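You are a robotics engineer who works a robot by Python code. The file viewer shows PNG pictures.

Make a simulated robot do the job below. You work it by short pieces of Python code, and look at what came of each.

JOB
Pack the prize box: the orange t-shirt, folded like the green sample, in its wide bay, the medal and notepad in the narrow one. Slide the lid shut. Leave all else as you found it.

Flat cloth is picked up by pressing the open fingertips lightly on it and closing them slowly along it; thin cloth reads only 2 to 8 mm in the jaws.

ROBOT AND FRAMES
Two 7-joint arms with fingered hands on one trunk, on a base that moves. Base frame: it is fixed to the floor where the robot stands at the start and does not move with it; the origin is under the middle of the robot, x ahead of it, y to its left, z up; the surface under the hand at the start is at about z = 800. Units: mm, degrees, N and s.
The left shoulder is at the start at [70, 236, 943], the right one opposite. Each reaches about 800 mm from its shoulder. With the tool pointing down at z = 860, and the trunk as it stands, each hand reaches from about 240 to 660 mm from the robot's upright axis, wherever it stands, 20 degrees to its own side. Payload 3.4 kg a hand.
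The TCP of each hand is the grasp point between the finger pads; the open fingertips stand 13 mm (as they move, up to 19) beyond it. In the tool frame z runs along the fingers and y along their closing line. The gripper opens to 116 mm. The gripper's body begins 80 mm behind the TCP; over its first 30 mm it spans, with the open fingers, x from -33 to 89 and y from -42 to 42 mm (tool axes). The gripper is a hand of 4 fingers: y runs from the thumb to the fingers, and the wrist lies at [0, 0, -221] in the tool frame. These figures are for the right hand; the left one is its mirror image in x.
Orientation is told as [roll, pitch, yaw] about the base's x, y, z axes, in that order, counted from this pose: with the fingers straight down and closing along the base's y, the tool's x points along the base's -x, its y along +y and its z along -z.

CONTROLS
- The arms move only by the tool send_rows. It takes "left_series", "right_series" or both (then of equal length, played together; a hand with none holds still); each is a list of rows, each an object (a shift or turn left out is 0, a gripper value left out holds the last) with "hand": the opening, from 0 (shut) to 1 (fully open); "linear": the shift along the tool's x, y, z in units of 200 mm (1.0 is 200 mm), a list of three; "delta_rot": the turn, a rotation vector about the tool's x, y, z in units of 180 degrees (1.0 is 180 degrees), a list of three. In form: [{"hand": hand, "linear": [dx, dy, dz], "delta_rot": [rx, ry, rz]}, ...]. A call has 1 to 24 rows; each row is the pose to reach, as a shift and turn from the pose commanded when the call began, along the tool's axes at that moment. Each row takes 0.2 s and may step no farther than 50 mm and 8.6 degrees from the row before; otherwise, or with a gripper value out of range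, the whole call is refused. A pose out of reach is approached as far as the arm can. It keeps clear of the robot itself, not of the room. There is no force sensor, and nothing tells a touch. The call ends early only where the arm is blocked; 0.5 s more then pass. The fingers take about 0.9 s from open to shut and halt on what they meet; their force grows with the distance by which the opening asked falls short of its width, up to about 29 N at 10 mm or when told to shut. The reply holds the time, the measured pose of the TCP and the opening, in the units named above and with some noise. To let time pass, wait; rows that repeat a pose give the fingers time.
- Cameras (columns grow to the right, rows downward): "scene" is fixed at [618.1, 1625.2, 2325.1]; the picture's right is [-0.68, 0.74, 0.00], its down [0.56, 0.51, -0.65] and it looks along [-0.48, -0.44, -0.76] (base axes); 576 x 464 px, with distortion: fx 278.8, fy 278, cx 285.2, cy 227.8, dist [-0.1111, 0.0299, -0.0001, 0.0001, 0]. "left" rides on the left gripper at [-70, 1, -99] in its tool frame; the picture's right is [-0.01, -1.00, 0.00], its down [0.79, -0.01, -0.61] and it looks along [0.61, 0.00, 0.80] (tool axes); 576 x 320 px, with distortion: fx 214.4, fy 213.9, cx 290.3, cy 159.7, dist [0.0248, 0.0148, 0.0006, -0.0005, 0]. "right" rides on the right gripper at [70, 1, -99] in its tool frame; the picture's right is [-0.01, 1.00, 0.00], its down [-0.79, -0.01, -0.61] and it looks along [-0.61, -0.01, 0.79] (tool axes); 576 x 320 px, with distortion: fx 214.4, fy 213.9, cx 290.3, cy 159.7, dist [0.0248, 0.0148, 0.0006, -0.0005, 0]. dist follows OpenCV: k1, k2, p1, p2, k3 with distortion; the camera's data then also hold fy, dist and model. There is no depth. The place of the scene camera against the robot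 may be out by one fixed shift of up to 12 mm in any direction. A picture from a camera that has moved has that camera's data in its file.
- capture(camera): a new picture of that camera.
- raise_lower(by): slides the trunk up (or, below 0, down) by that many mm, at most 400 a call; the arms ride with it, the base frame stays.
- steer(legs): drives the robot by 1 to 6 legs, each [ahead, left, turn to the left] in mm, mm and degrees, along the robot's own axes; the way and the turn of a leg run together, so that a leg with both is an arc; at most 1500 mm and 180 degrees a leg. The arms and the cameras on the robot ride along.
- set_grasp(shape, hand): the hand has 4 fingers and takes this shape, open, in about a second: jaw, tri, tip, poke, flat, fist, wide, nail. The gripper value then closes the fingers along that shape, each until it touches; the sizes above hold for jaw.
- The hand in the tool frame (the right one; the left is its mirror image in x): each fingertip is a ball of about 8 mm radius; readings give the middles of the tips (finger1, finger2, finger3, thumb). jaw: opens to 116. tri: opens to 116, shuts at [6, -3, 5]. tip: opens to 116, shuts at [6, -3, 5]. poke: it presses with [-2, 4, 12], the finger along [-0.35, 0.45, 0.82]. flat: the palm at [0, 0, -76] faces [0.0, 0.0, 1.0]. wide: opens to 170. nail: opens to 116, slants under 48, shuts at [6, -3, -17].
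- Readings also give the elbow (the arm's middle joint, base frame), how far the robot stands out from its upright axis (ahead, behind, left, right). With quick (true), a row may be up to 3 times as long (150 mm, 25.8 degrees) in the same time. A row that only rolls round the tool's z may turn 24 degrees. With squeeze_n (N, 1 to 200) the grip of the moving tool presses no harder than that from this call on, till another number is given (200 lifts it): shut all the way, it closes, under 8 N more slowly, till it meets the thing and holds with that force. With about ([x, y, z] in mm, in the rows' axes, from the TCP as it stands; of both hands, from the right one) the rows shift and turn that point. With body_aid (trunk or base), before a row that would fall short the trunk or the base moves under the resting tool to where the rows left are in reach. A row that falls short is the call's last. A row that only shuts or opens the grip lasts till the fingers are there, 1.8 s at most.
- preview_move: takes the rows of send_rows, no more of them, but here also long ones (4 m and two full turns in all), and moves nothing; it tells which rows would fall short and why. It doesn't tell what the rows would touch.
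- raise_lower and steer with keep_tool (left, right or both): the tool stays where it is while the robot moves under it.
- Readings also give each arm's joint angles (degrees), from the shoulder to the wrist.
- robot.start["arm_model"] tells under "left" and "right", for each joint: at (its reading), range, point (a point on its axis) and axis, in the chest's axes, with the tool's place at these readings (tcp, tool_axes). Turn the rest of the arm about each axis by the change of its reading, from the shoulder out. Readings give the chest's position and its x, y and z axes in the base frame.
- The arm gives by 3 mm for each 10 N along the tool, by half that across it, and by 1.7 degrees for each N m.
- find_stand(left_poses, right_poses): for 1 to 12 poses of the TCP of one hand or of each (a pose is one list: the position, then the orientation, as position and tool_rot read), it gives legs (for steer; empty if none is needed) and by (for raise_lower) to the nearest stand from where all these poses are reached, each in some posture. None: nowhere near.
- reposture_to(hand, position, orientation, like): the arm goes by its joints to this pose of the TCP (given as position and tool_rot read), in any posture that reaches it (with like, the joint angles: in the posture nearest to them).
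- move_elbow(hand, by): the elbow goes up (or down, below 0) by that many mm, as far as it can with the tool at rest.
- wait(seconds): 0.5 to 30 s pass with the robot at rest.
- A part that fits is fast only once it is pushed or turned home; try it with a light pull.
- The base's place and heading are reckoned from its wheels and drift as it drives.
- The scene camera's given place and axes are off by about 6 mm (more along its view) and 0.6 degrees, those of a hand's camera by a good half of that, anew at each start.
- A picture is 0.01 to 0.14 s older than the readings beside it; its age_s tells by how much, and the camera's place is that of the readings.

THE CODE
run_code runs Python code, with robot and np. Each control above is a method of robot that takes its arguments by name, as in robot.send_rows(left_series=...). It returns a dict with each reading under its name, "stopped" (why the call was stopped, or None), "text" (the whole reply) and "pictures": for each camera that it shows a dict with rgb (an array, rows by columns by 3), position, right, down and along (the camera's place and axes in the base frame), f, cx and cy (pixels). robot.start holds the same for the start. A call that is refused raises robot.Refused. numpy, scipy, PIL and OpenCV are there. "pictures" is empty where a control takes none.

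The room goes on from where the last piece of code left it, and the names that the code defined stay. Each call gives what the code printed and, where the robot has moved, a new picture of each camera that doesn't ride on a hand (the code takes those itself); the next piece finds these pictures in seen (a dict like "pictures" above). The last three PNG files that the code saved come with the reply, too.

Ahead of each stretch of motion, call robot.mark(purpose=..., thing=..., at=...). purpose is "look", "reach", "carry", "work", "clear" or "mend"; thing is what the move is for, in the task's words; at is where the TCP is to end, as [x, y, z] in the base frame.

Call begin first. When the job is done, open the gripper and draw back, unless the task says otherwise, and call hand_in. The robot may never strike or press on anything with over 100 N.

Request:
begin()

```text
The code runs in /workdir/runs/start0.
clock: 0.0
left_position: [449.9, 278.5, 920.9]
left_tool_rot: [-0.1, 0.2, 0.0]
left_gripper_width: 115.9
left_shape: jaw
left_fingertips: [[-19.6, 66.7, 5.1], [19.5, 65.8, 5.1], [18.4, -65.6, 5.3], [-18.8, -65.7, 4.7]]
left_joint angles: [109.7, 56.1, -79.3, 95.9, 105.0, -115.3, 134.3]
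left_elbow: [234.0, 447.0, 1008.0]
right_position: [407.8, -52.8, 1022.5]
right_tool_rot: [-0.1, 0.1, 0.0]
right_gripper_width: 115.9
right_shape: jaw
right_fingertips: [[18.2, 66.1, 4.7], [-19.4, 66.1, 4.9], [-19.2, -66.2, 5.3], [19.1, -65.3, 5.4]]
right_joint angles: [125.4, 18.4, -80.6, 77.5, -58.9, 115.2, 159.1]
right_elbow: [286.0, -295.0, 1103.0]
trunk travel left (down, up): [-450.0, 490.0]
robot x, y, heading: [-0.6, 0.1, -0.1]
stands out: [550.0, 260.0, 520.0, 360.0]
chest position: [2.6, 0.8, 943.3]
chest axes: [[1.0, 0.0, -0.0027], [0.0, 1.0, -0.0009], [0.0027, 0.0009, 1.0]]
at 0 s; pictures: scene
```

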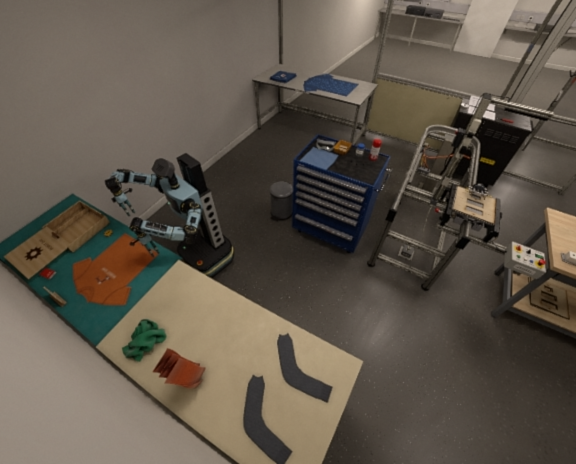

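```python
from PIL import Image
import json
print(robot.start.keys())
print(robot.start['arm_model'])
def save(p,name,scale=2):
    im=Image.fromarray(p['rgb']); im=im.resize((im.width*scale,im.height*scale),Image.LANCZOS); im.save(name)
S0=robot.start['pictures']['scene']
print({k:v for k,v in S0.items() if k!='rgb'})
r=robot.capture(camera='left'); print(r['text']); L0=r['pictures']['left']; save(L0,'l.png')
r=robot.capture(camera='right'); R0=r['pictures']['right']; save(R0,'r.png')
im=Image.fromarray(S0['rgb']).crop((0,150,240,410)).resize((1200,1300),Image.BICUBIC); im.save('s.png')
```

```text
dict_keys(['stopped', 'text', 'clock', 'left_position', 'left_tool_rot', 'left_gripper_width', 'left_shape', 'left_fingertips', 'left_joint angles', 'left_elbow', 'right_position', 'right_tool_rot', 'right_gripper_width', 'right_shape', 'right_fingertips', 'right_joint angles', 'right_elbow', 'trunk travel left (down, up)', 'robot x, y, heading', 'stands out', 'chest position', 'chest axes', 'pictures', 'arm_model'])
{'left': {'at': [109.68, 56.08, -79.35, 95.93, 104.99, -115.29, 134.26], 'range': [[-66.0, 170.0], [-23.0, 147.0], [-147.0, 147.0], [2.0, 144.0], [-164.0, 164.0], [-115.0, 115.0], [-172.0, 172.0]], 'point': [[67.4, 168.4, 0.4], [67.4, 235.3, 0.5], [110.5, 303.3, 16.1], [231.2, 446.4, 65.4], [311.0, 407.1, 113.7], [444.4, 276.8, 202.1], [444.5, 276.8, 147.1]], 'axis': [[0.0, -1.0, -0.0009], [-0.3394, -0.0008, 0.9407], [-0.525, -0.8296, -0.1901], [0.4778, -0.1024, -0.8725], [-0.6463, 0.6317, -0.4281], [-0.6983, -0.7158, -0.002], [-0.0021, -0.0007, 1.0]], 'slides': [False, False, False, False, False, False, False], 'tcp': [444.9, 276.9, -19.4], 'tool_axes': [[-1.0, 0.0005, -0.0021], [0.0005, 1.0, 0.0007], [0.0021, 0.0007, -1.0]]}, 'right': {'at': [125.38, 18.38, -80.58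, 77.51, -58.92, 115.19, 159.06], 'range': [[-66.0, 170.0], [-23.0, 147.0], [-147.0, 147.0], [2.0, 144.0], [-164.0, 164.0], [-115.0, 115.0], [-172.0, 172.0]], 'point': [[67.4, -170.0, 0.1], [67.4, -236.9, 0.1], [130.8, -262.8, 45.3], [283.2, -296.4, 159.9], [335.0, -229.0, 214.8], [401.3, -54.5, 302.8], [401.5, -54.5, 247.8]], 'axis': [[0.0, -1.0, -0.0009], [0.5812, 0.0007, -0.8138], [0.7723, -0.3158, 0.5513], [-0.6154, -0.156, 0.7727], [0.3213, 0.8455, 0.4266], [-0.9341, 0.3569, -0.0038], [0.004, -0.0003, -1.0]], 'slides': [False, False, False, False, False, False, False], 'tcp': [402.2, -54.6, 81.4], 'tool_axes': [[-1.0, -0.0006, -0.004], [-0.0006, 1.0, -0.0003], [0.004, -0.0003, -1.0]]}}
{'position': array([ 618.1, 1625.2, 2325.1]), 'right': array([-0.675 ,  0.7378,  0.    ]), 'down': array([ 0.5614,  0.5136, -0.6489]), 'along': array([-0.4788, -0.438 , -0.7609]), 'f': 278.8, 'cx': 285.2, 'cy': 227.8, 'fy': 278.0, 'dist': array([-1.111e-01,  2.990e-02, -1.000e-04,  1.000e-04,  0.000e+00]), 'model': 'radial', 'age_s': 0.066}
taken
at 0 s; pictures: l.png, r.png, s.png
```

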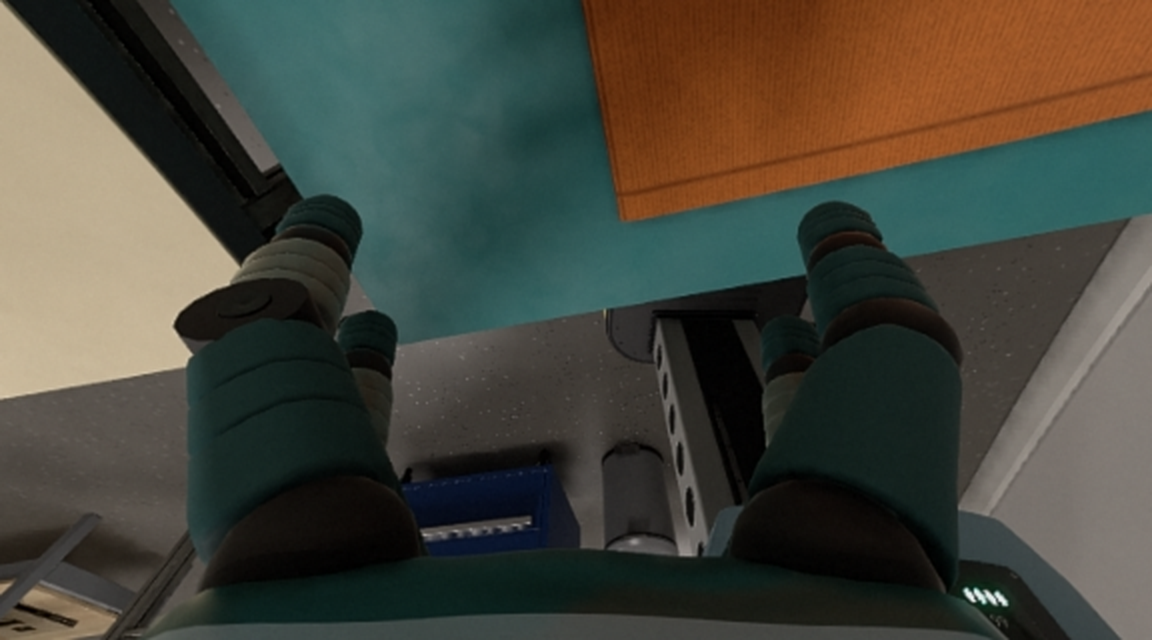

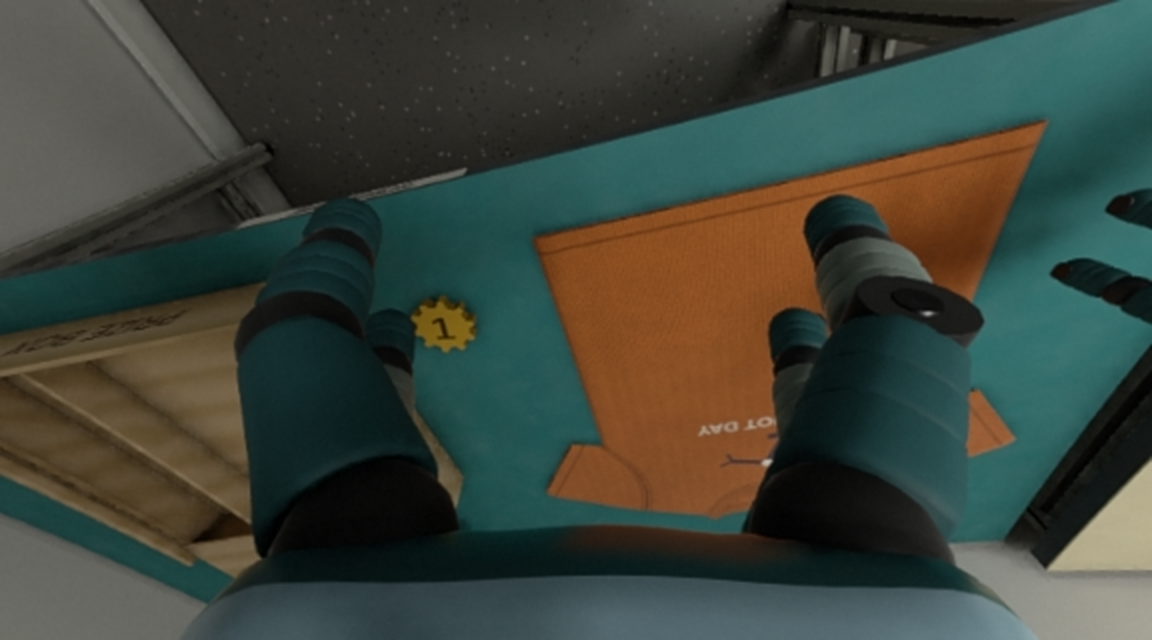

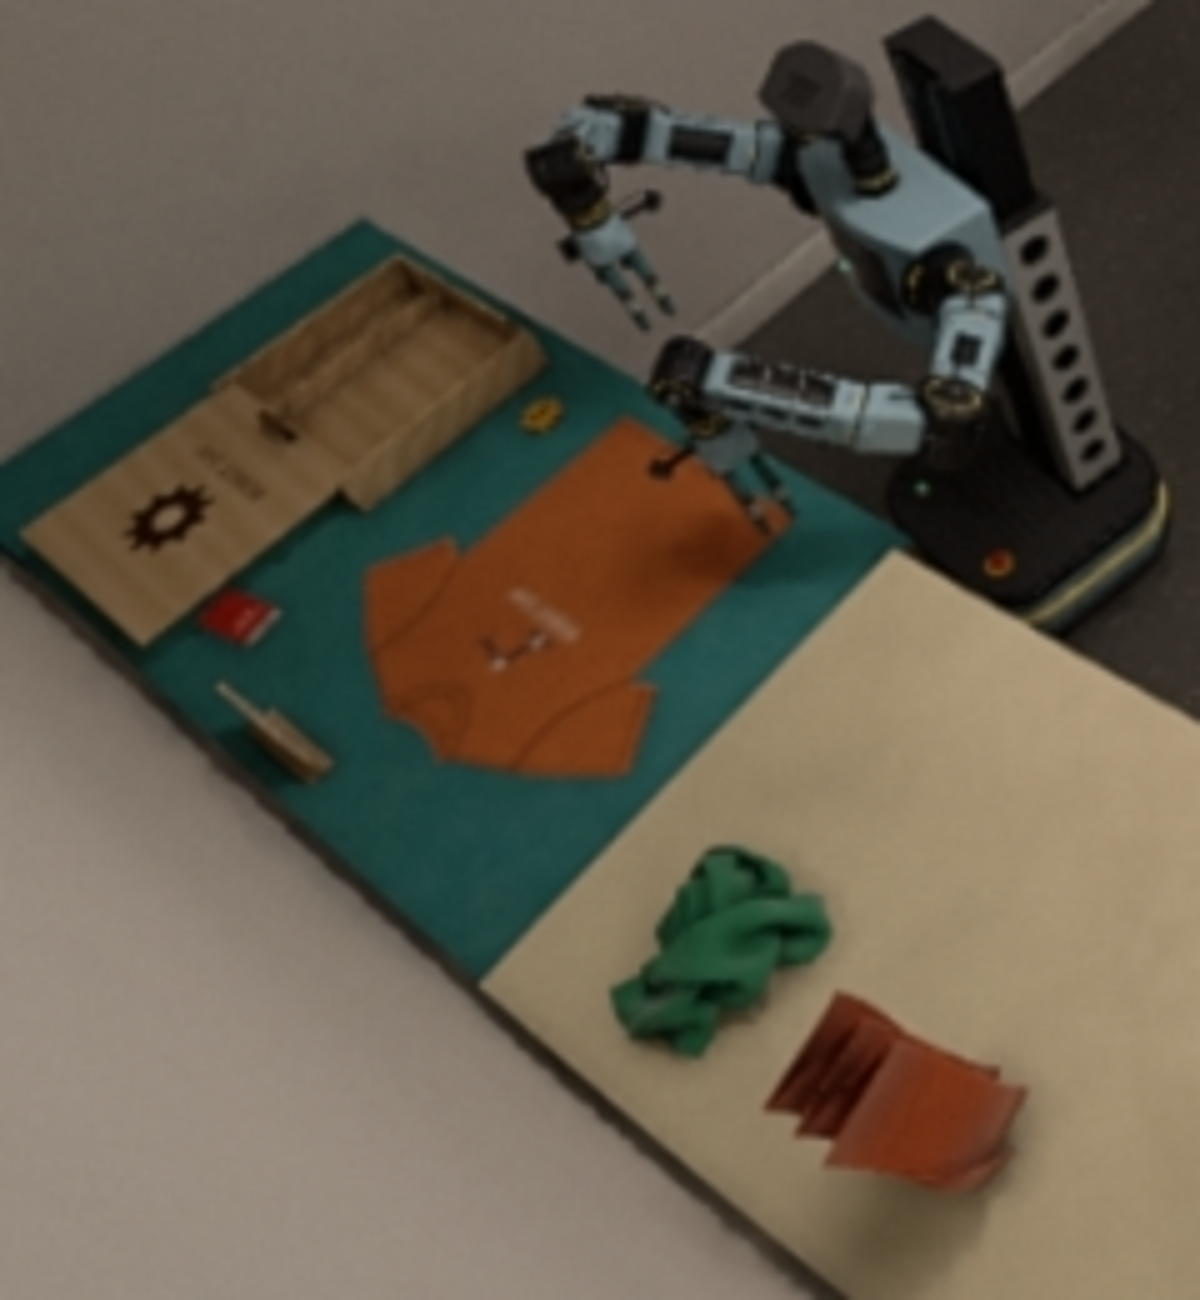

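```python
import cv2
from scipy.spatial.transform import Rotation as Rot
from PIL import ImageDraw
def KD(p):
    return np.array([[p['f'],0,p['cx']],[0,p.get('fy',p['f']),p['cy']],[0,0,1.]]), np.array(p['dist'],float)
def CR(p):
    R=np.array([p['right'],p['down'],p['along']],float)
    u,s,vt=np.linalg.svd(R); return u@vt
def proj(p,P):
    P=np.asarray(P,float).reshape(-1,3); c=(P-np.array(p['position']))@CR(p).T
    K,D=KD(p); z=np.maximum(c[:,2],1e-6); x=c[:,0]/z;y=c[:,1]/z; r2=x*x+y*y
    k=1+D[0]*r2+D[1]*r2*r2+D[4]*r2**3
    xd=x*k+2*D[2]*x*y+D[3]*(r2+2*x*x); yd=y*k+D[2]*(r2+2*y*y)+2*D[3]*x*y
    uv=np.stack([K[0,0]*xd+K[0,2],K[1,1]*yd+K[1,2]],1)
    uv[(c[:,2]<1)|(r2>4)]=-1000
    return uv
def ray(p,uv):
    K,D=KD(p)
    n=cv2.undistortPointsIter(np.array(uv,float).reshape(-1,1,2),K,D,None,None,(3,100,1e-9)).reshape(-1,2)
    d=np.c_[n,np.ones(len(n))]@CR(p); return d/np.linalg.norm(d,axis=1)[:,None]
def onz(p,uv,z=800):
    d=ray(p,uv); o=np.array(p['position'],float); return o+d*((z-o[2])/d[:,2])[:,None]
def tri(*obs):
    A=np.zeros((3,3));b=np.zeros(3)
    for p,uv in obs:
        d=ray(p,uv)[0];M=np.eye(3)-np.outer(d,d);A+=M;b+=M@np.array(p['position'])
    X=np.linalg.solve(A,b)
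    return X,[np.round(proj(p,X)[0]-np.array(uv),1) for p,uv in obs]
def top(p,x0,x1,y0,y1,z=800,s=1.0,name=None,grid=50):
    # picture: up = +x, left = +y
    xs=np.arange(x1,x0,-1/s); ys=np.arange(y1,y0,-1/s)
    X,Y=np.meshgrid(xs,ys,indexing='ij')
    uv=proj(p,np.stack([X.ravel(),Y.ravel(),np.full(X.size,z)],1)).astype(np.float32)
    im=cv2.remap(p['rgb'],uv[:,0].reshape(X.shape),uv[:,1].reshape(X.shape),cv2.INTER_CUBIC)
    I=Image.fromarray(im)
    if grid:
        d=ImageDraw.Draw(I,'RGBA')
        for x in range(int(np.ceil(x0/grid)*grid),int(x1),grid):
            d.line([(0,(x1-x)*s),(I.width,(x1-x)*s)],fill=(255,255,255,70 if x%(2*grid)==0 else 30)); d.text((2,(x1-x)*s),str(x),fill=(255,255,0,255))
        for y in range(int(np.ceil(y0/grid)*grid),int(y1),grid):
            d.line([((y1-y)*s,0),((y1-y)*s,I.height)],fill=(255,255,255,70 if y%(2*grid)==0 else 30)); d.text(((y1-y)*s+2,2),str(y),fill=(255,255,0,255))
    if name: I.save(name)
    return I
def avgcap(cam,n=4):
    ps=[robot.capture(camera=cam)['pictures'][cam] for _ in range(n)]
    p=dict(ps[-1]); p['rgb']=np.mean([q['rgb'].astype(float) for q in ps],0).round().astype(np.uint8); return p
S0=avgcap('scene',8); R0=avgcap('right',4); L0=avgcap('left',4)
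top(S0,200,1250,-750,650,s=1,name='s.png')
top(R0,200,1250,-750,650,s=1,name='r.png')
print(robot.capture(camera='scene')['clock'] if 'clock' in robot.capture(camera='scene') else '')
```

```text
at 0 s; pictures: s.png, r.png
```

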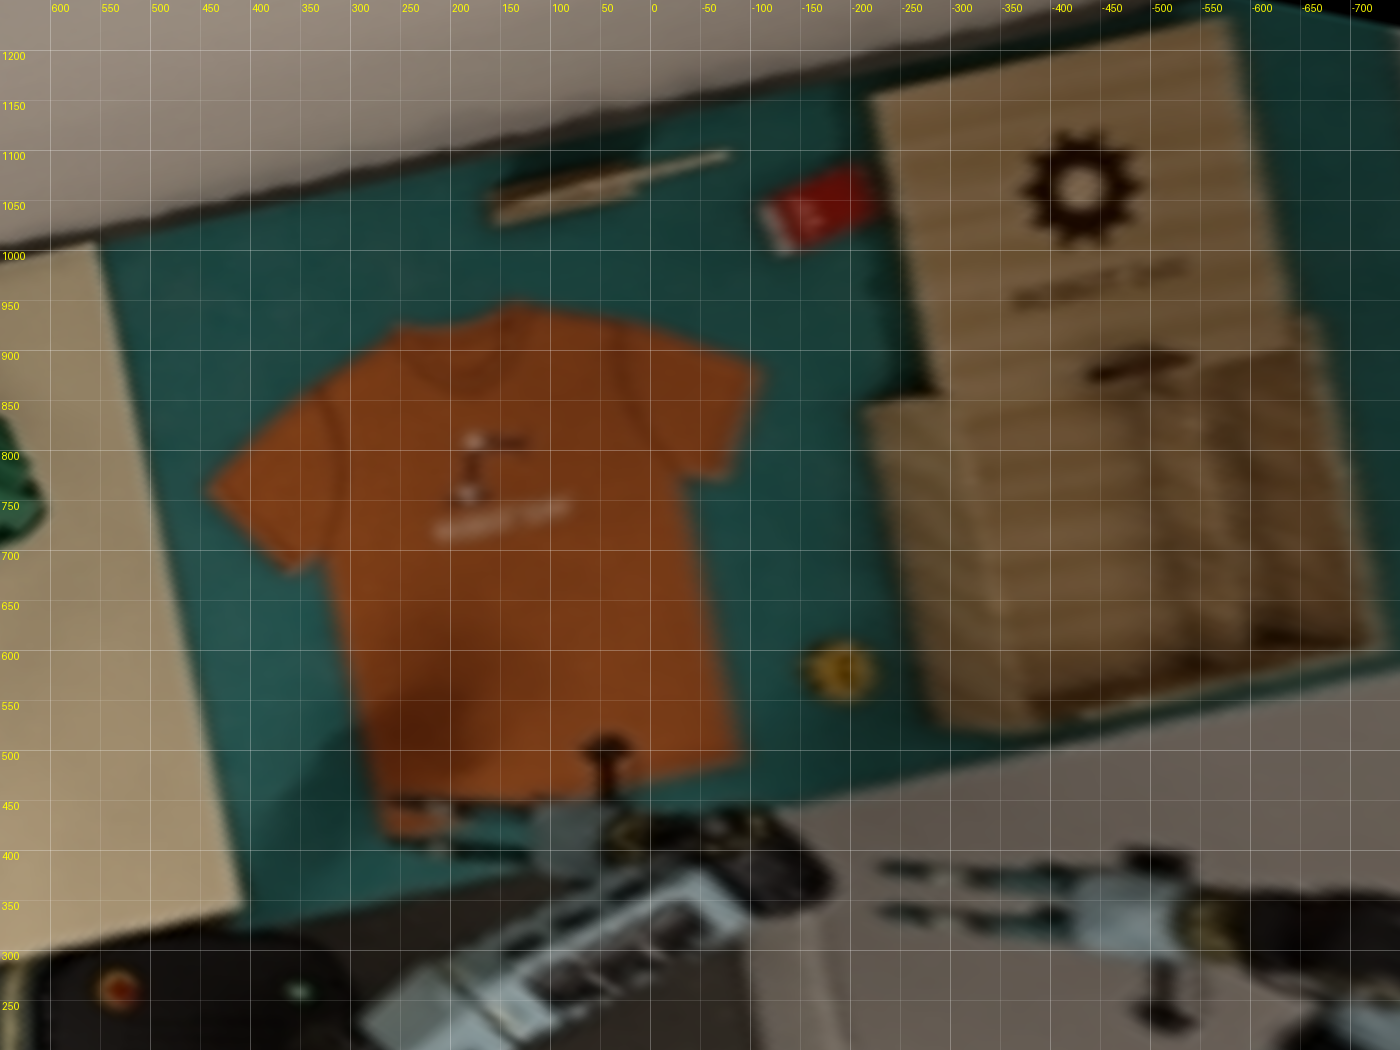

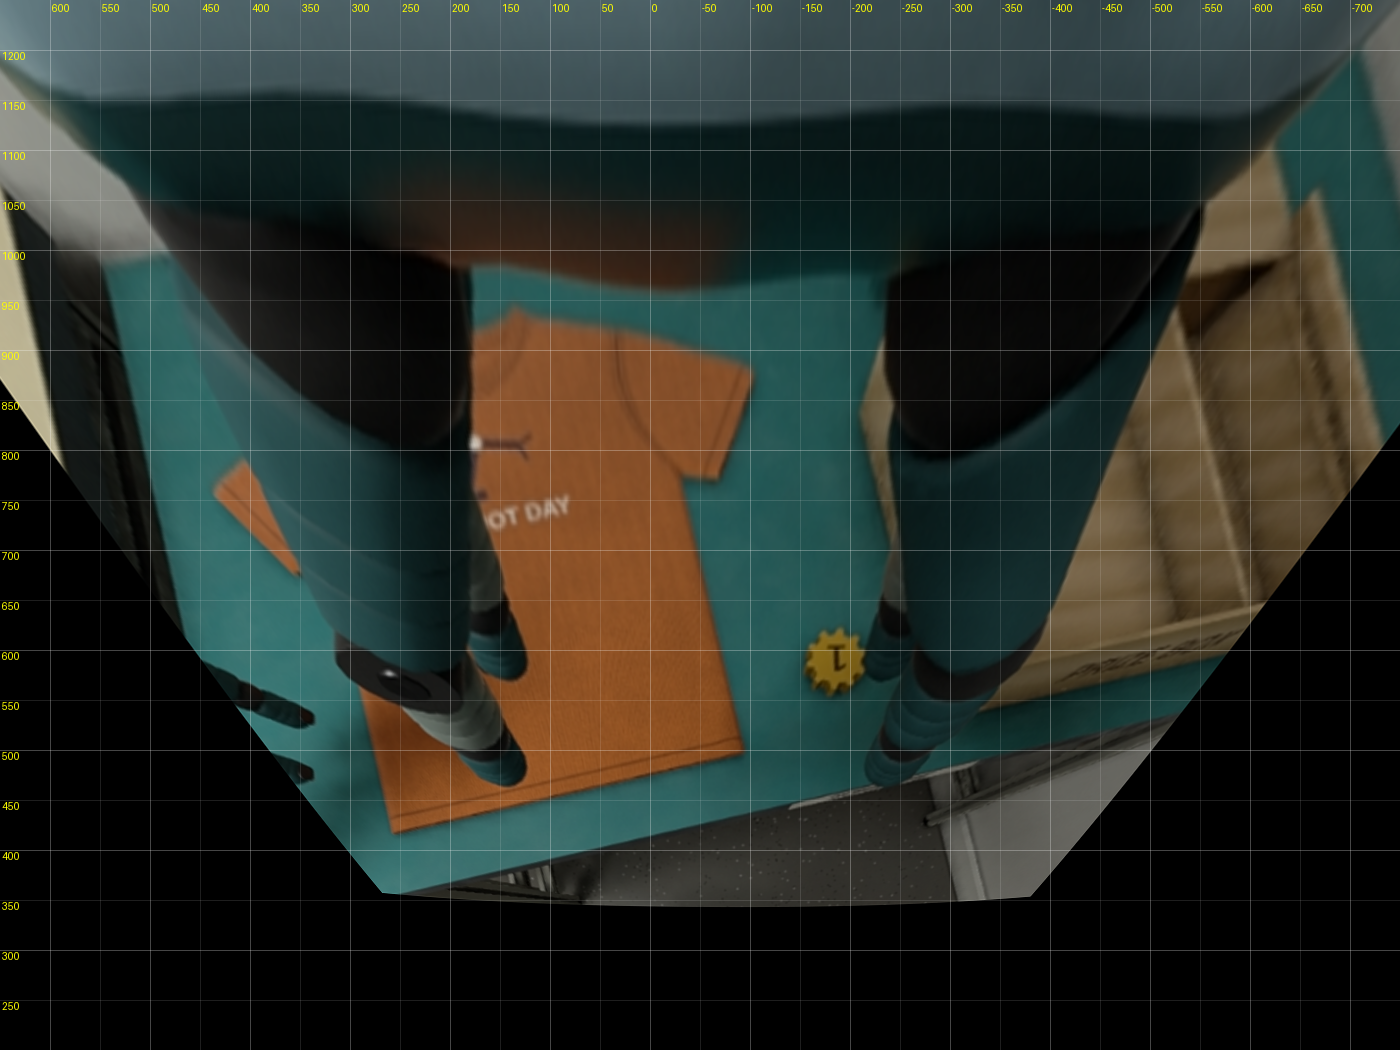

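```python
def crop(p,box,scale,name,gain=1.0,gamma=1.0,grid=20):
    a=p['rgb'].astype(float)/255
    a=np.clip((a*gain),0,1)**gamma
    im=Image.fromarray((a*255).astype(np.uint8)).crop(box); im=im.resize((im.width*scale,im.height*scale),Image.BICUBIC)
    if grid:
        d=ImageDraw.Draw(im,'RGBA')
        for x in range(int(np.ceil(box[0]/grid)*grid),box[2],grid):
            X=(x-box[0]+.5)*scale; d.line([(X,0),(X,im.height)],fill=(255,255,255,45)); d.text((X+2,2),str(x),fill=(255,255,0,255))
        for y in range(int(np.ceil(box[1]/grid)*grid),box[3],grid):
            Y=(y-box[1]+.5)*scale; d.line([(0,Y),(im.width,Y)],fill=(255,255,255,45)); d.text((2,Y+2),str(y),fill=(255,255,0,255))
    im.save(name)
print(tri((L0,(311,110.3)),(R0,(523,60))))
print(onz(L0,(311,110.3)),onz(R0,(523,60)),onz(R0,(266.5,118.5)))
crop(R0,(0,0,576,320),2,'r.png',1.3,0.6,0)
crop(S0,(100,130,340,330),5,'s.png',1.3,0.6,0)
crop(S0,(0,0,576,464),2,'s2.png',1.2,0.8,0)
```

```text
(array([418.20263227, 257.09640158, 799.30727829]), [array([-0.8,  1.2]), array([-1.7,  1. ])])
[[419.96391099 256.42148739 800.        ]] [[416.92072866 257.6871456  800.        ]] [[497.69832693 -92.97023605 800.        ]]
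at 0 s; pictures: r.png, s.png, s2.png
```

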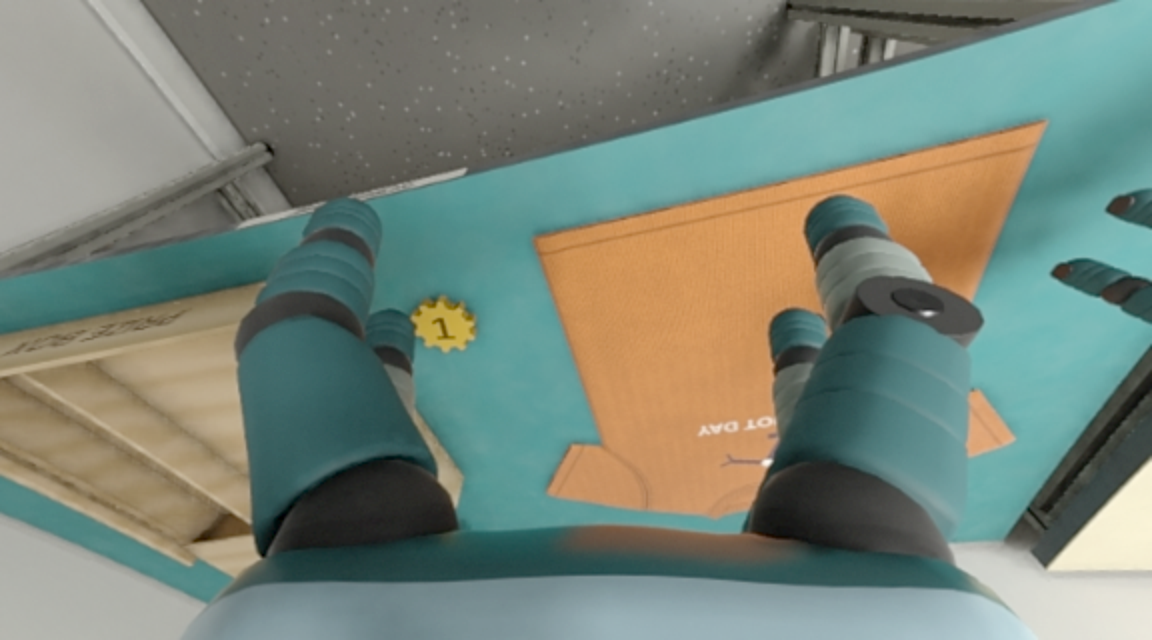

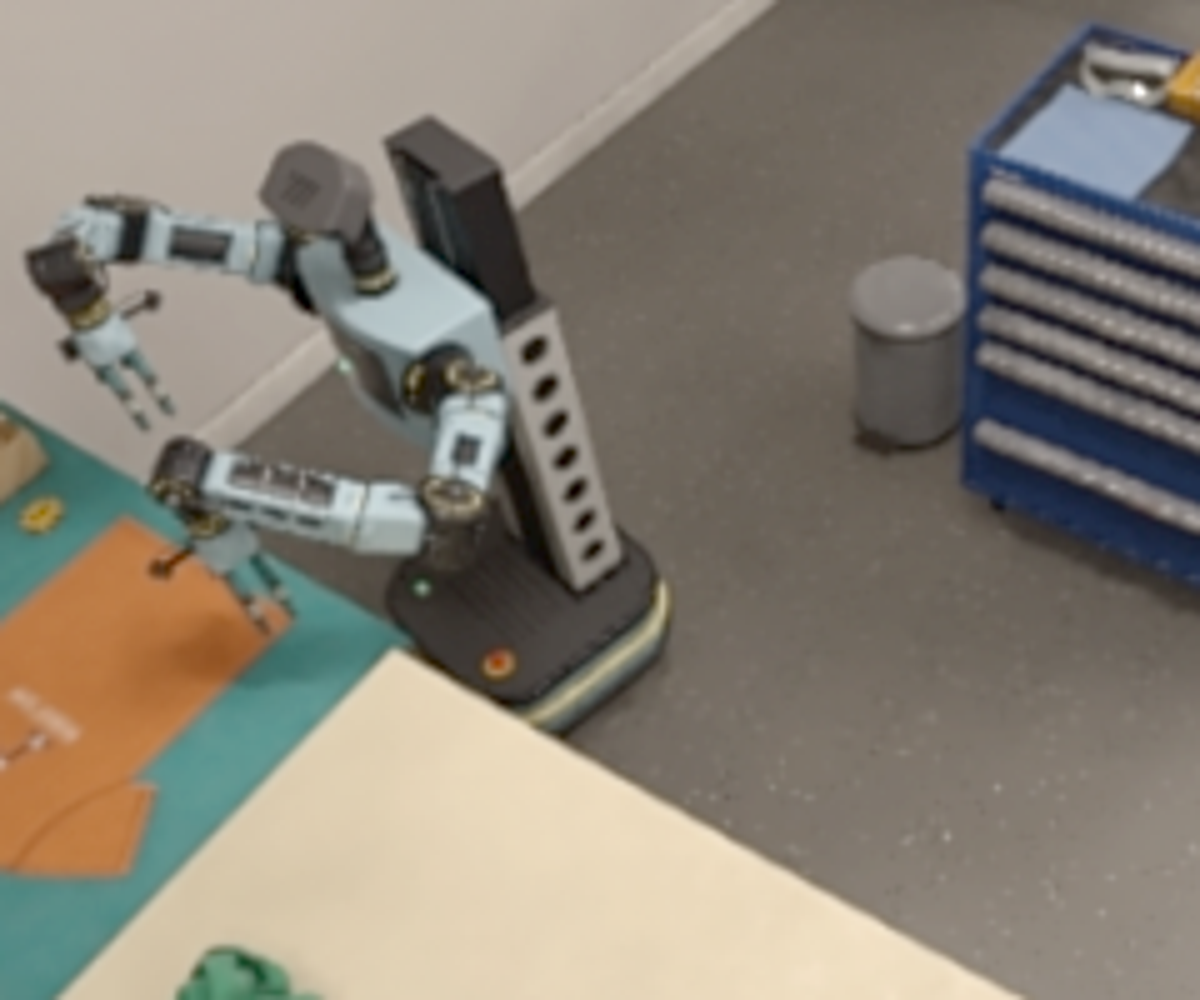

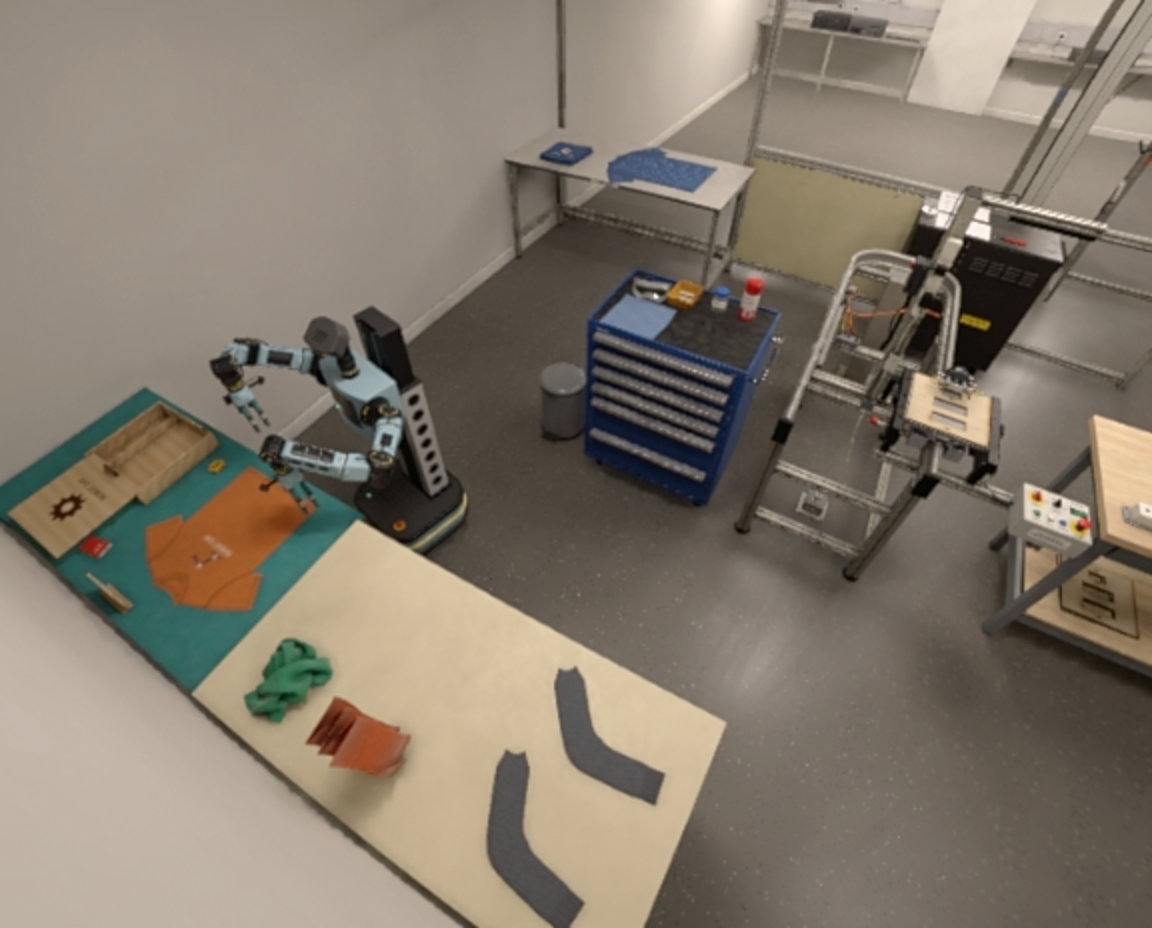

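```python
e=onz(R0,[(10,138),(100,117),(300,69),(400,45),(500,17)]); print(e)
pf=np.polyfit(e[:,1],e[:,0],1); print(np.degrees(np.arctan(-pf[0])),pf)
TH=np.radians(12.9)
RT=Rot.from_euler('z',TH).as_matrix()
def toT(P): return np.asarray(P,float)@RT
def toB(P): return np.asarray(P,float)@RT.T
print('edge',toT(e).round())
print('right leg foot',toT(onz(R0,(133,75),0)).round(),'left foot',toT(onz(R0,[(395,5),(413,12),(440,18)],0)).round())
X,er=tri((S0,(179.5,260)),(L0,(135,133))); print(toT(X),er)
crop(R0,(376,0,576,70),6,'r.png',1.5,0.6,20)
crop(L0,(0,0,300,220),4,'l.png',1.5,0.6,20)
def topT(p,u0,u1,v0,v1,z=800,s=1.0,name=None,grid=50,gain=1.0):
    q=dict(p)
    for k in('position','right','down','along'): q[k]=toT(p[k])
    q['rgb']=np.clip(p['rgb']*float(gain),0,255).astype(np.uint8)
    return top(q,u0,u1,v0,v1,z,s,name,grid)
topT(S0,350,1150,-900,400,s=1.1,name='s.png',gain=1.6)
```

```text
[[ 535.18789674 -514.45099544  800.        ]
 [ 495.28941258 -357.72361385  800.        ]
 [ 421.01093426  -39.57198046  800.        ]
 [ 392.92309824   91.90042612  800.        ]
 [ 367.75902376  199.88673027  800.        ]]
13.121919792274646 [-2.33110615e-01  4.13530248e+02]
edge [[ 407. -621.  800.]
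 [ 403. -459.  800.]
 [ 402. -133.  800.]
 [ 404.    2.  800.]
 [ 403.  113.  800.]]
right leg foot [[ 453. -963.    0.]] left foot [[457. 288.   0.]
 [500. 363.   0.]
 [552. 475.   0.]]
[459.9285366  352.44276793 817.01450181] [array([-2.1,  3.6]), array([10.1, 22.1])]
at 0 s; pictures: r.png, l.png, s.png
```

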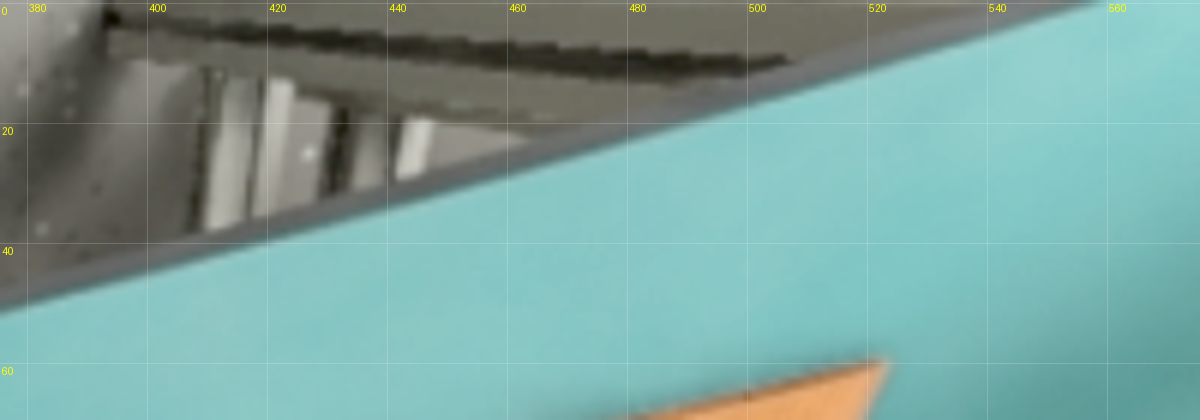

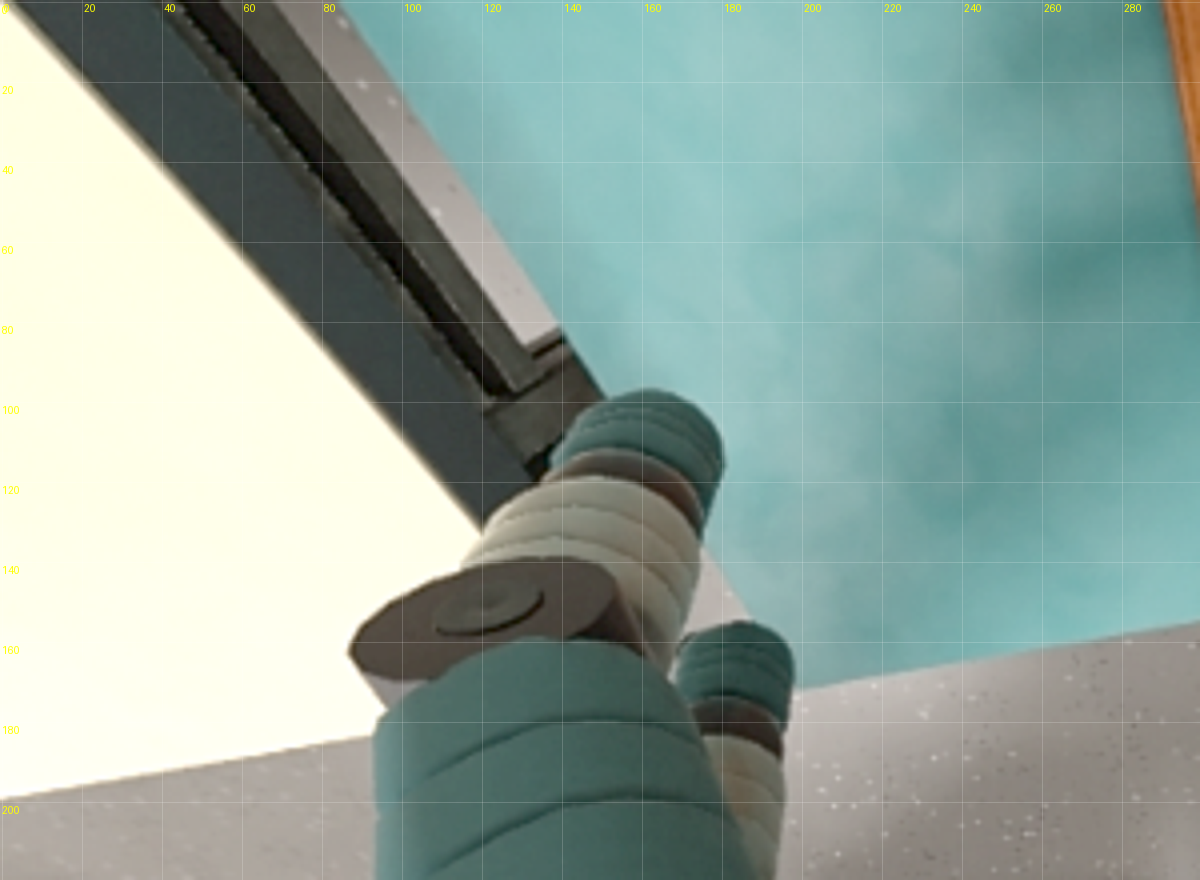

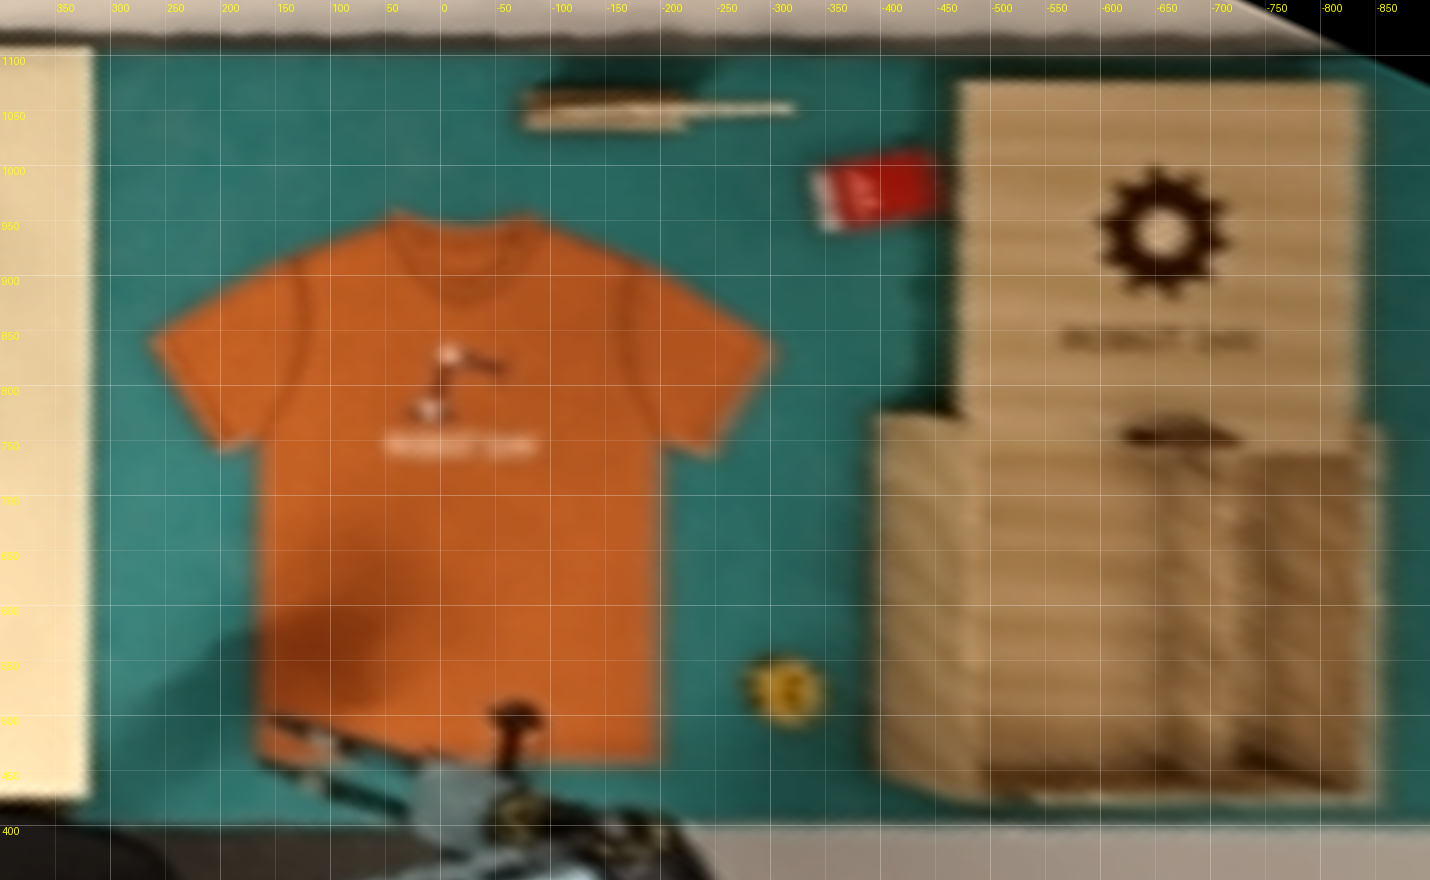

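```python
print('chest led',tri((S0,(169,203.4)),(L0,(492,299))))
AM=robot.start['arm_model']
R0m=np.diag([-1.,1,-1])
def rpy2R(r): return Rot.from_euler('xyz',r,degrees=True).as_matrix()@R0m
def R2rpy(R): return Rot.from_matrix(R@R0m).as_euler('xyz',degrees=True)
def rod(a,t):
    K=np.array([[0,-a[2],a[1]],[a[2],0,-a[0]],[-a[1],a[0],0]]); return np.eye(3)+np.sin(t)*K+(1-np.cos(t))*K@K
MOD={}
for h in AM:
    m=AM[h]; ax=np.array(m['axis']); ax/=np.linalg.norm(ax,axis=1)[:,None]
    u,s,vt=np.linalg.svd(np.array(m['tool_axes']).T)
    MOD[h]=dict(at=np.array(m['at']),rng=np.array(m['range']),pt=np.array(m['point']),ax=ax,tcp=np.array(m['tcp']),R=u@vt)
def fk(h,q,full=False):
    m=MOD[h]; R=np.eye(3); t=np.zeros(3); P=[];A=[]
    for i in range(7):
        P.append(R@m['pt'][i]+t); A.append(R@m['ax'][i])
        Ri=rod(m['ax'][i],np.radians(q[i]-m['at'][i])); t=t+R@(m['pt'][i]-Ri@m['pt'][i]); R=R@Ri
    p=R@m['tcp']+t
    return (p,R@m['R'],np.array(P),np.array(A)) if full else (p,R@m['R'])
from scipy.optimize import least_squares
def ik(h,p,R,q0,reg=0.02):
    m=MOD[h]; lo=m['rng'][:,0]+1; hi=m['rng'][:,1]-1; q0=np.clip(q0,lo+1e-3,hi-1e-3)
    def f(q):
        a,B=fk(h,q); return np.r_[a-p,np.degrees(Rot.from_matrix(B@R.T).as_rotvec())*4,reg*(q-q0)]
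    s=least_squares(f,q0,bounds=(lo,hi),max_nfev=60)
    r=s.fun; return s.x,np.linalg.norm(r[:3]),np.linalg.norm(r[3:6])/4
for h in('left','right'):
    q=np.array(robot.start[h+'_joint angles'])
    for pos,rpy in[((450,100,-250),(0,0,0)),((200,100,-250),(0,0,0)),((640,200,-200),(0,0,0)),((700,100,-200),(0,-25,0)),((200,-50,-250),(0,0,0)),((200,-50,-250),(0,20,0)),((600,-50,-250),(0,-20,0))]:
        pos=np.array(pos,float); 
        if h=='right': pos[1]*=-1
        s=ik(h,pos,rpy2R(rpy),q); print(h,pos,rpy,s[0].round(),round(s[1],1),round(s[2],1))
```

```text
chest led (array([114.82171087, -48.73859201, 861.20805999]), [array([-0.9, -0.7]), array([-7.5, -3.6])])
left [ 450.  100. -250.] (0, 0, 0) [ 87.  35. -91. 102.  87. -87. 157.] 0.0 0.0
left [ 200.  100. -250.] (0, 0, 0) [ 153.   -1. -134.  143.  140.  -29.  171.] 24.7 6.0
left [ 640.  200. -200.] (0, 0, 0) [ 92.  11. -91.  28.  92. -92. 107.] 0.1 0.0
left [ 700.  100. -200.] (0, -25, 0) [ 91.   9. -94.  45.  79. -68. 128.] 0.0 0.0
left [ 200.  -50. -250.] (0, 0, 0) [ 160.  -21. -117.  126.  161.  -28.  171.] 0.0 0.0
left [ 200.  -50. -250.] (0, 20, 0) [ 127.   -6. -121.  116.  145.  -47.  171.] 0.0 0.0
left [ 600.  -50. -250.] (0, -20, 0) [ 88.  -4. -96.  54.  75. -74. 151.] 0.0 0.0
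right [ 450. -100. -250.] (0, 0, 0) [  96.   34. -102.  102.  -87.   80.  158.] 0.0 0.0
right [ 200. -100. -250.] (0, 0, 0) [ 153.   -2. -134.  143.  -39.   29.  171.] 24.1 5.8
right [ 640. -200. -200.] (0, 0, 0) [  95.   11. -100.   28.  -80.   90.  107.] 0.0 0.0
right [ 700. -100. -200.] (0, -25, 0) [  96.    8. -105.   44.  -91.   65.  129.] 0.0 0.0
right [ 200.   50. -250.] (0, 0, 0) [ 160.  -21. -117.  125.  -19.   28.  171.] 0.0 0.0
right [ 200.   50. -250.] (0, 20, 0) [ 127.   -6. -121.  116.  -34.   47.  171.] 0.0 0.0
right [ 600.   50. -250.] (0, -20, 0) [  94.   -5. -107.   54.  -94.   68.  152.] 0.0 0.0
at 0 s; pictures: none, as the robot has not moved
```

```python
ST={}
def upd(r):
    for k in r:
        if k not in('pictures','text'): ST[k]=r[k]
    return r
upd(robot.start)
def show(r=None):
    for h in('left','right'):
        R=RT.T@rpy2R(ST[h+'_tool_rot'])
        print(h,'T',toT(ST[h+'_position']).round(1),R2rpy(R).round(1),'w',ST[h+'_gripper_width'],'q',np.round(ST[h+'_joint angles']),'elb',toT(ST[h+'_elbow']).round())
    b=ST['robot x, y, heading']; print('base',toT([b[0],b[1],0]).round(1),round(b[2]-12.9,1),'chest',toT(ST['chest position']).round(1),'stopped',ST['stopped'],'t',ST['clock'])
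robot.mark(purpose='reach',thing='orange t-shirt',at=toB([650,-80,1170]).tolist())
upd(robot.raise_lower(by=150)); show()
r=upd(robot.steer(legs=[[242,-4,13.0]])); print(r['text']); show()
R1=avgcap('right'); save(R1,'r.png')
```

```text
left T [ 501.3  171.4 1070. ] [ -0.1   0.3 -12.9] w 115.9 q [ 110.   56.  -80.   96.  105. -115.  134.] elb [ 328.  384. 1157.]
right T [ 386.3 -142.4 1171.6] [ -0.2   0.2 -12.9] w 115.9 q [125.  18. -81.  78. -59. 115. 159.] elb [ 213. -351. 1252.]
base [-0.6  0.2  0. ] -13.0 chest [3.3000e+00 3.0000e-01 1.0928e+03] stopped None t 2.5
clock: 4.9
left_position: [614.8, 396.3, 1069.9]
left_tool_rot: [-0.1, 0.4, 12.8]
left_gripper_width: 115.9
left_shape: jaw
left_fingertips: [[-19.6, 66.7, 5.1], [19.5, 65.8, 5.1], [18.4, -65.6, 5.3], [-18.8, -65.7, 4.7]]
left_joint angles: [109.8, 56.1, -79.5, 95.8, 105.1, -115.3, 134.2]
left_elbow: [364.9, 512.0, 1157.0]
right_position: [647.2, 63.8, 1171.5]
right_tool_rot: [-0.2, 0.2, 12.8]
right_gripper_width: 115.9
right_shape: jaw
right_fingertips: [[18.2, 66.1, 4.7], [-19.4, 66.1, 4.9], [-19.2, -66.2, 5.3], [19.1, -65.3, 5.4]]
right_joint angles: [125.4, 18.3, -80.6, 77.3, -58.9, 115.3, 159.0]
right_elbow: [581.0, -200.0, 1252.0]
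trunk travel left (down, up): [-599.0, 341.0]
robot x, y, heading: [236.9, 22.2, 12.6]
stands out: [550.0, 260.0, 520.0, 360.0]
chest position: [240.0, 26.3, 1092.8]
chest axes: [[0.9752, 0.2212, -0.0038], [-0.2212, 0.9752, -0.001], [0.0035, 0.0018, 1.0]]
left T [ 687.8  249.  1069.9] [-0.1  0.4 -0.1] w 115.9 q [ 110.   56.  -80.   96.  105. -115.  134.] elb [ 470.  418. 1157.]
right T [ 645.1  -82.3 1171.5] [-0.2  0.2 -0.1] w 115.9 q [125.  18. -81.  77. -59. 115. 159.] elb [ 522. -325. 1252.]
base [235.9 -31.2   0. ] -0.3 chest [ 239.8  -27.9 1092.8] stopped None t 4.9
at 5 s; pictures: scene, r.png
```

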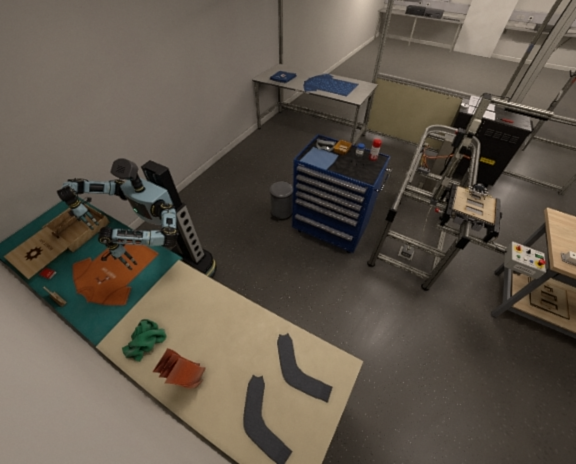

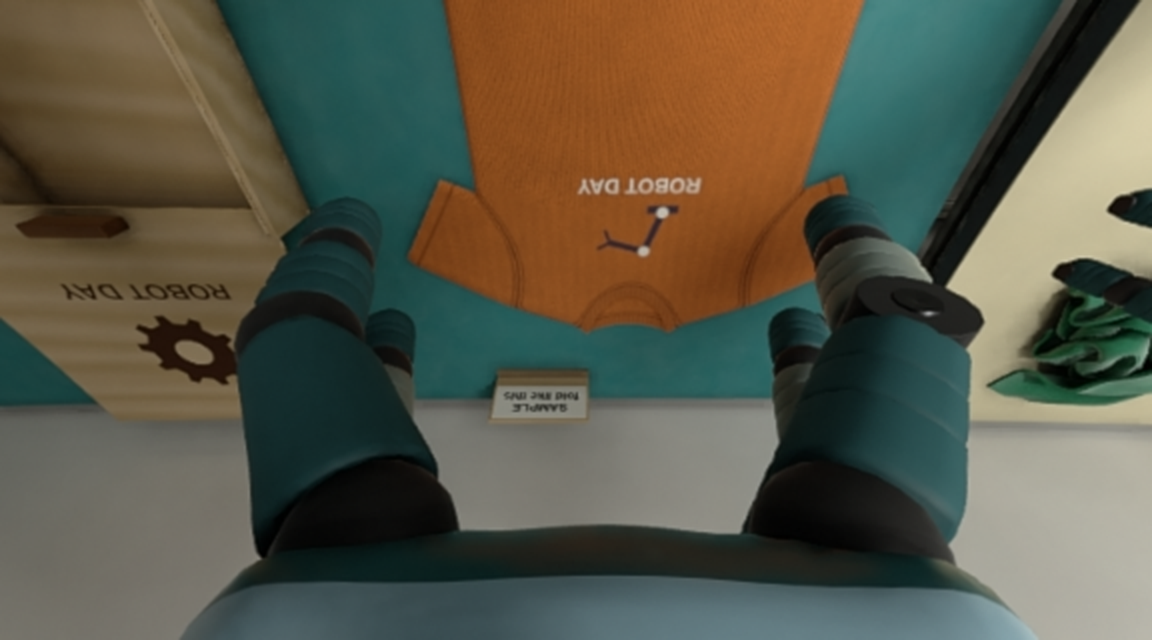

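```python
R1=avgcap('right',8); L1=avgcap('left',6); S1=avgcap('scene',8)
im=Image.fromarray(np.clip(R1['rgb']*1.5,0,255).astype(np.uint8)).rotate(180).resize((1728,960),Image.BICUBIC); im.save('r.png')
crop(L1,(0,0,576,320),2,'l.png',1.3,0.8,0)
crop(S1,(0,180,200,380),6,'s.png',1.5,0.7,0)
```

```text
at 5 s; pictures: r.png, l.png, s.png
```

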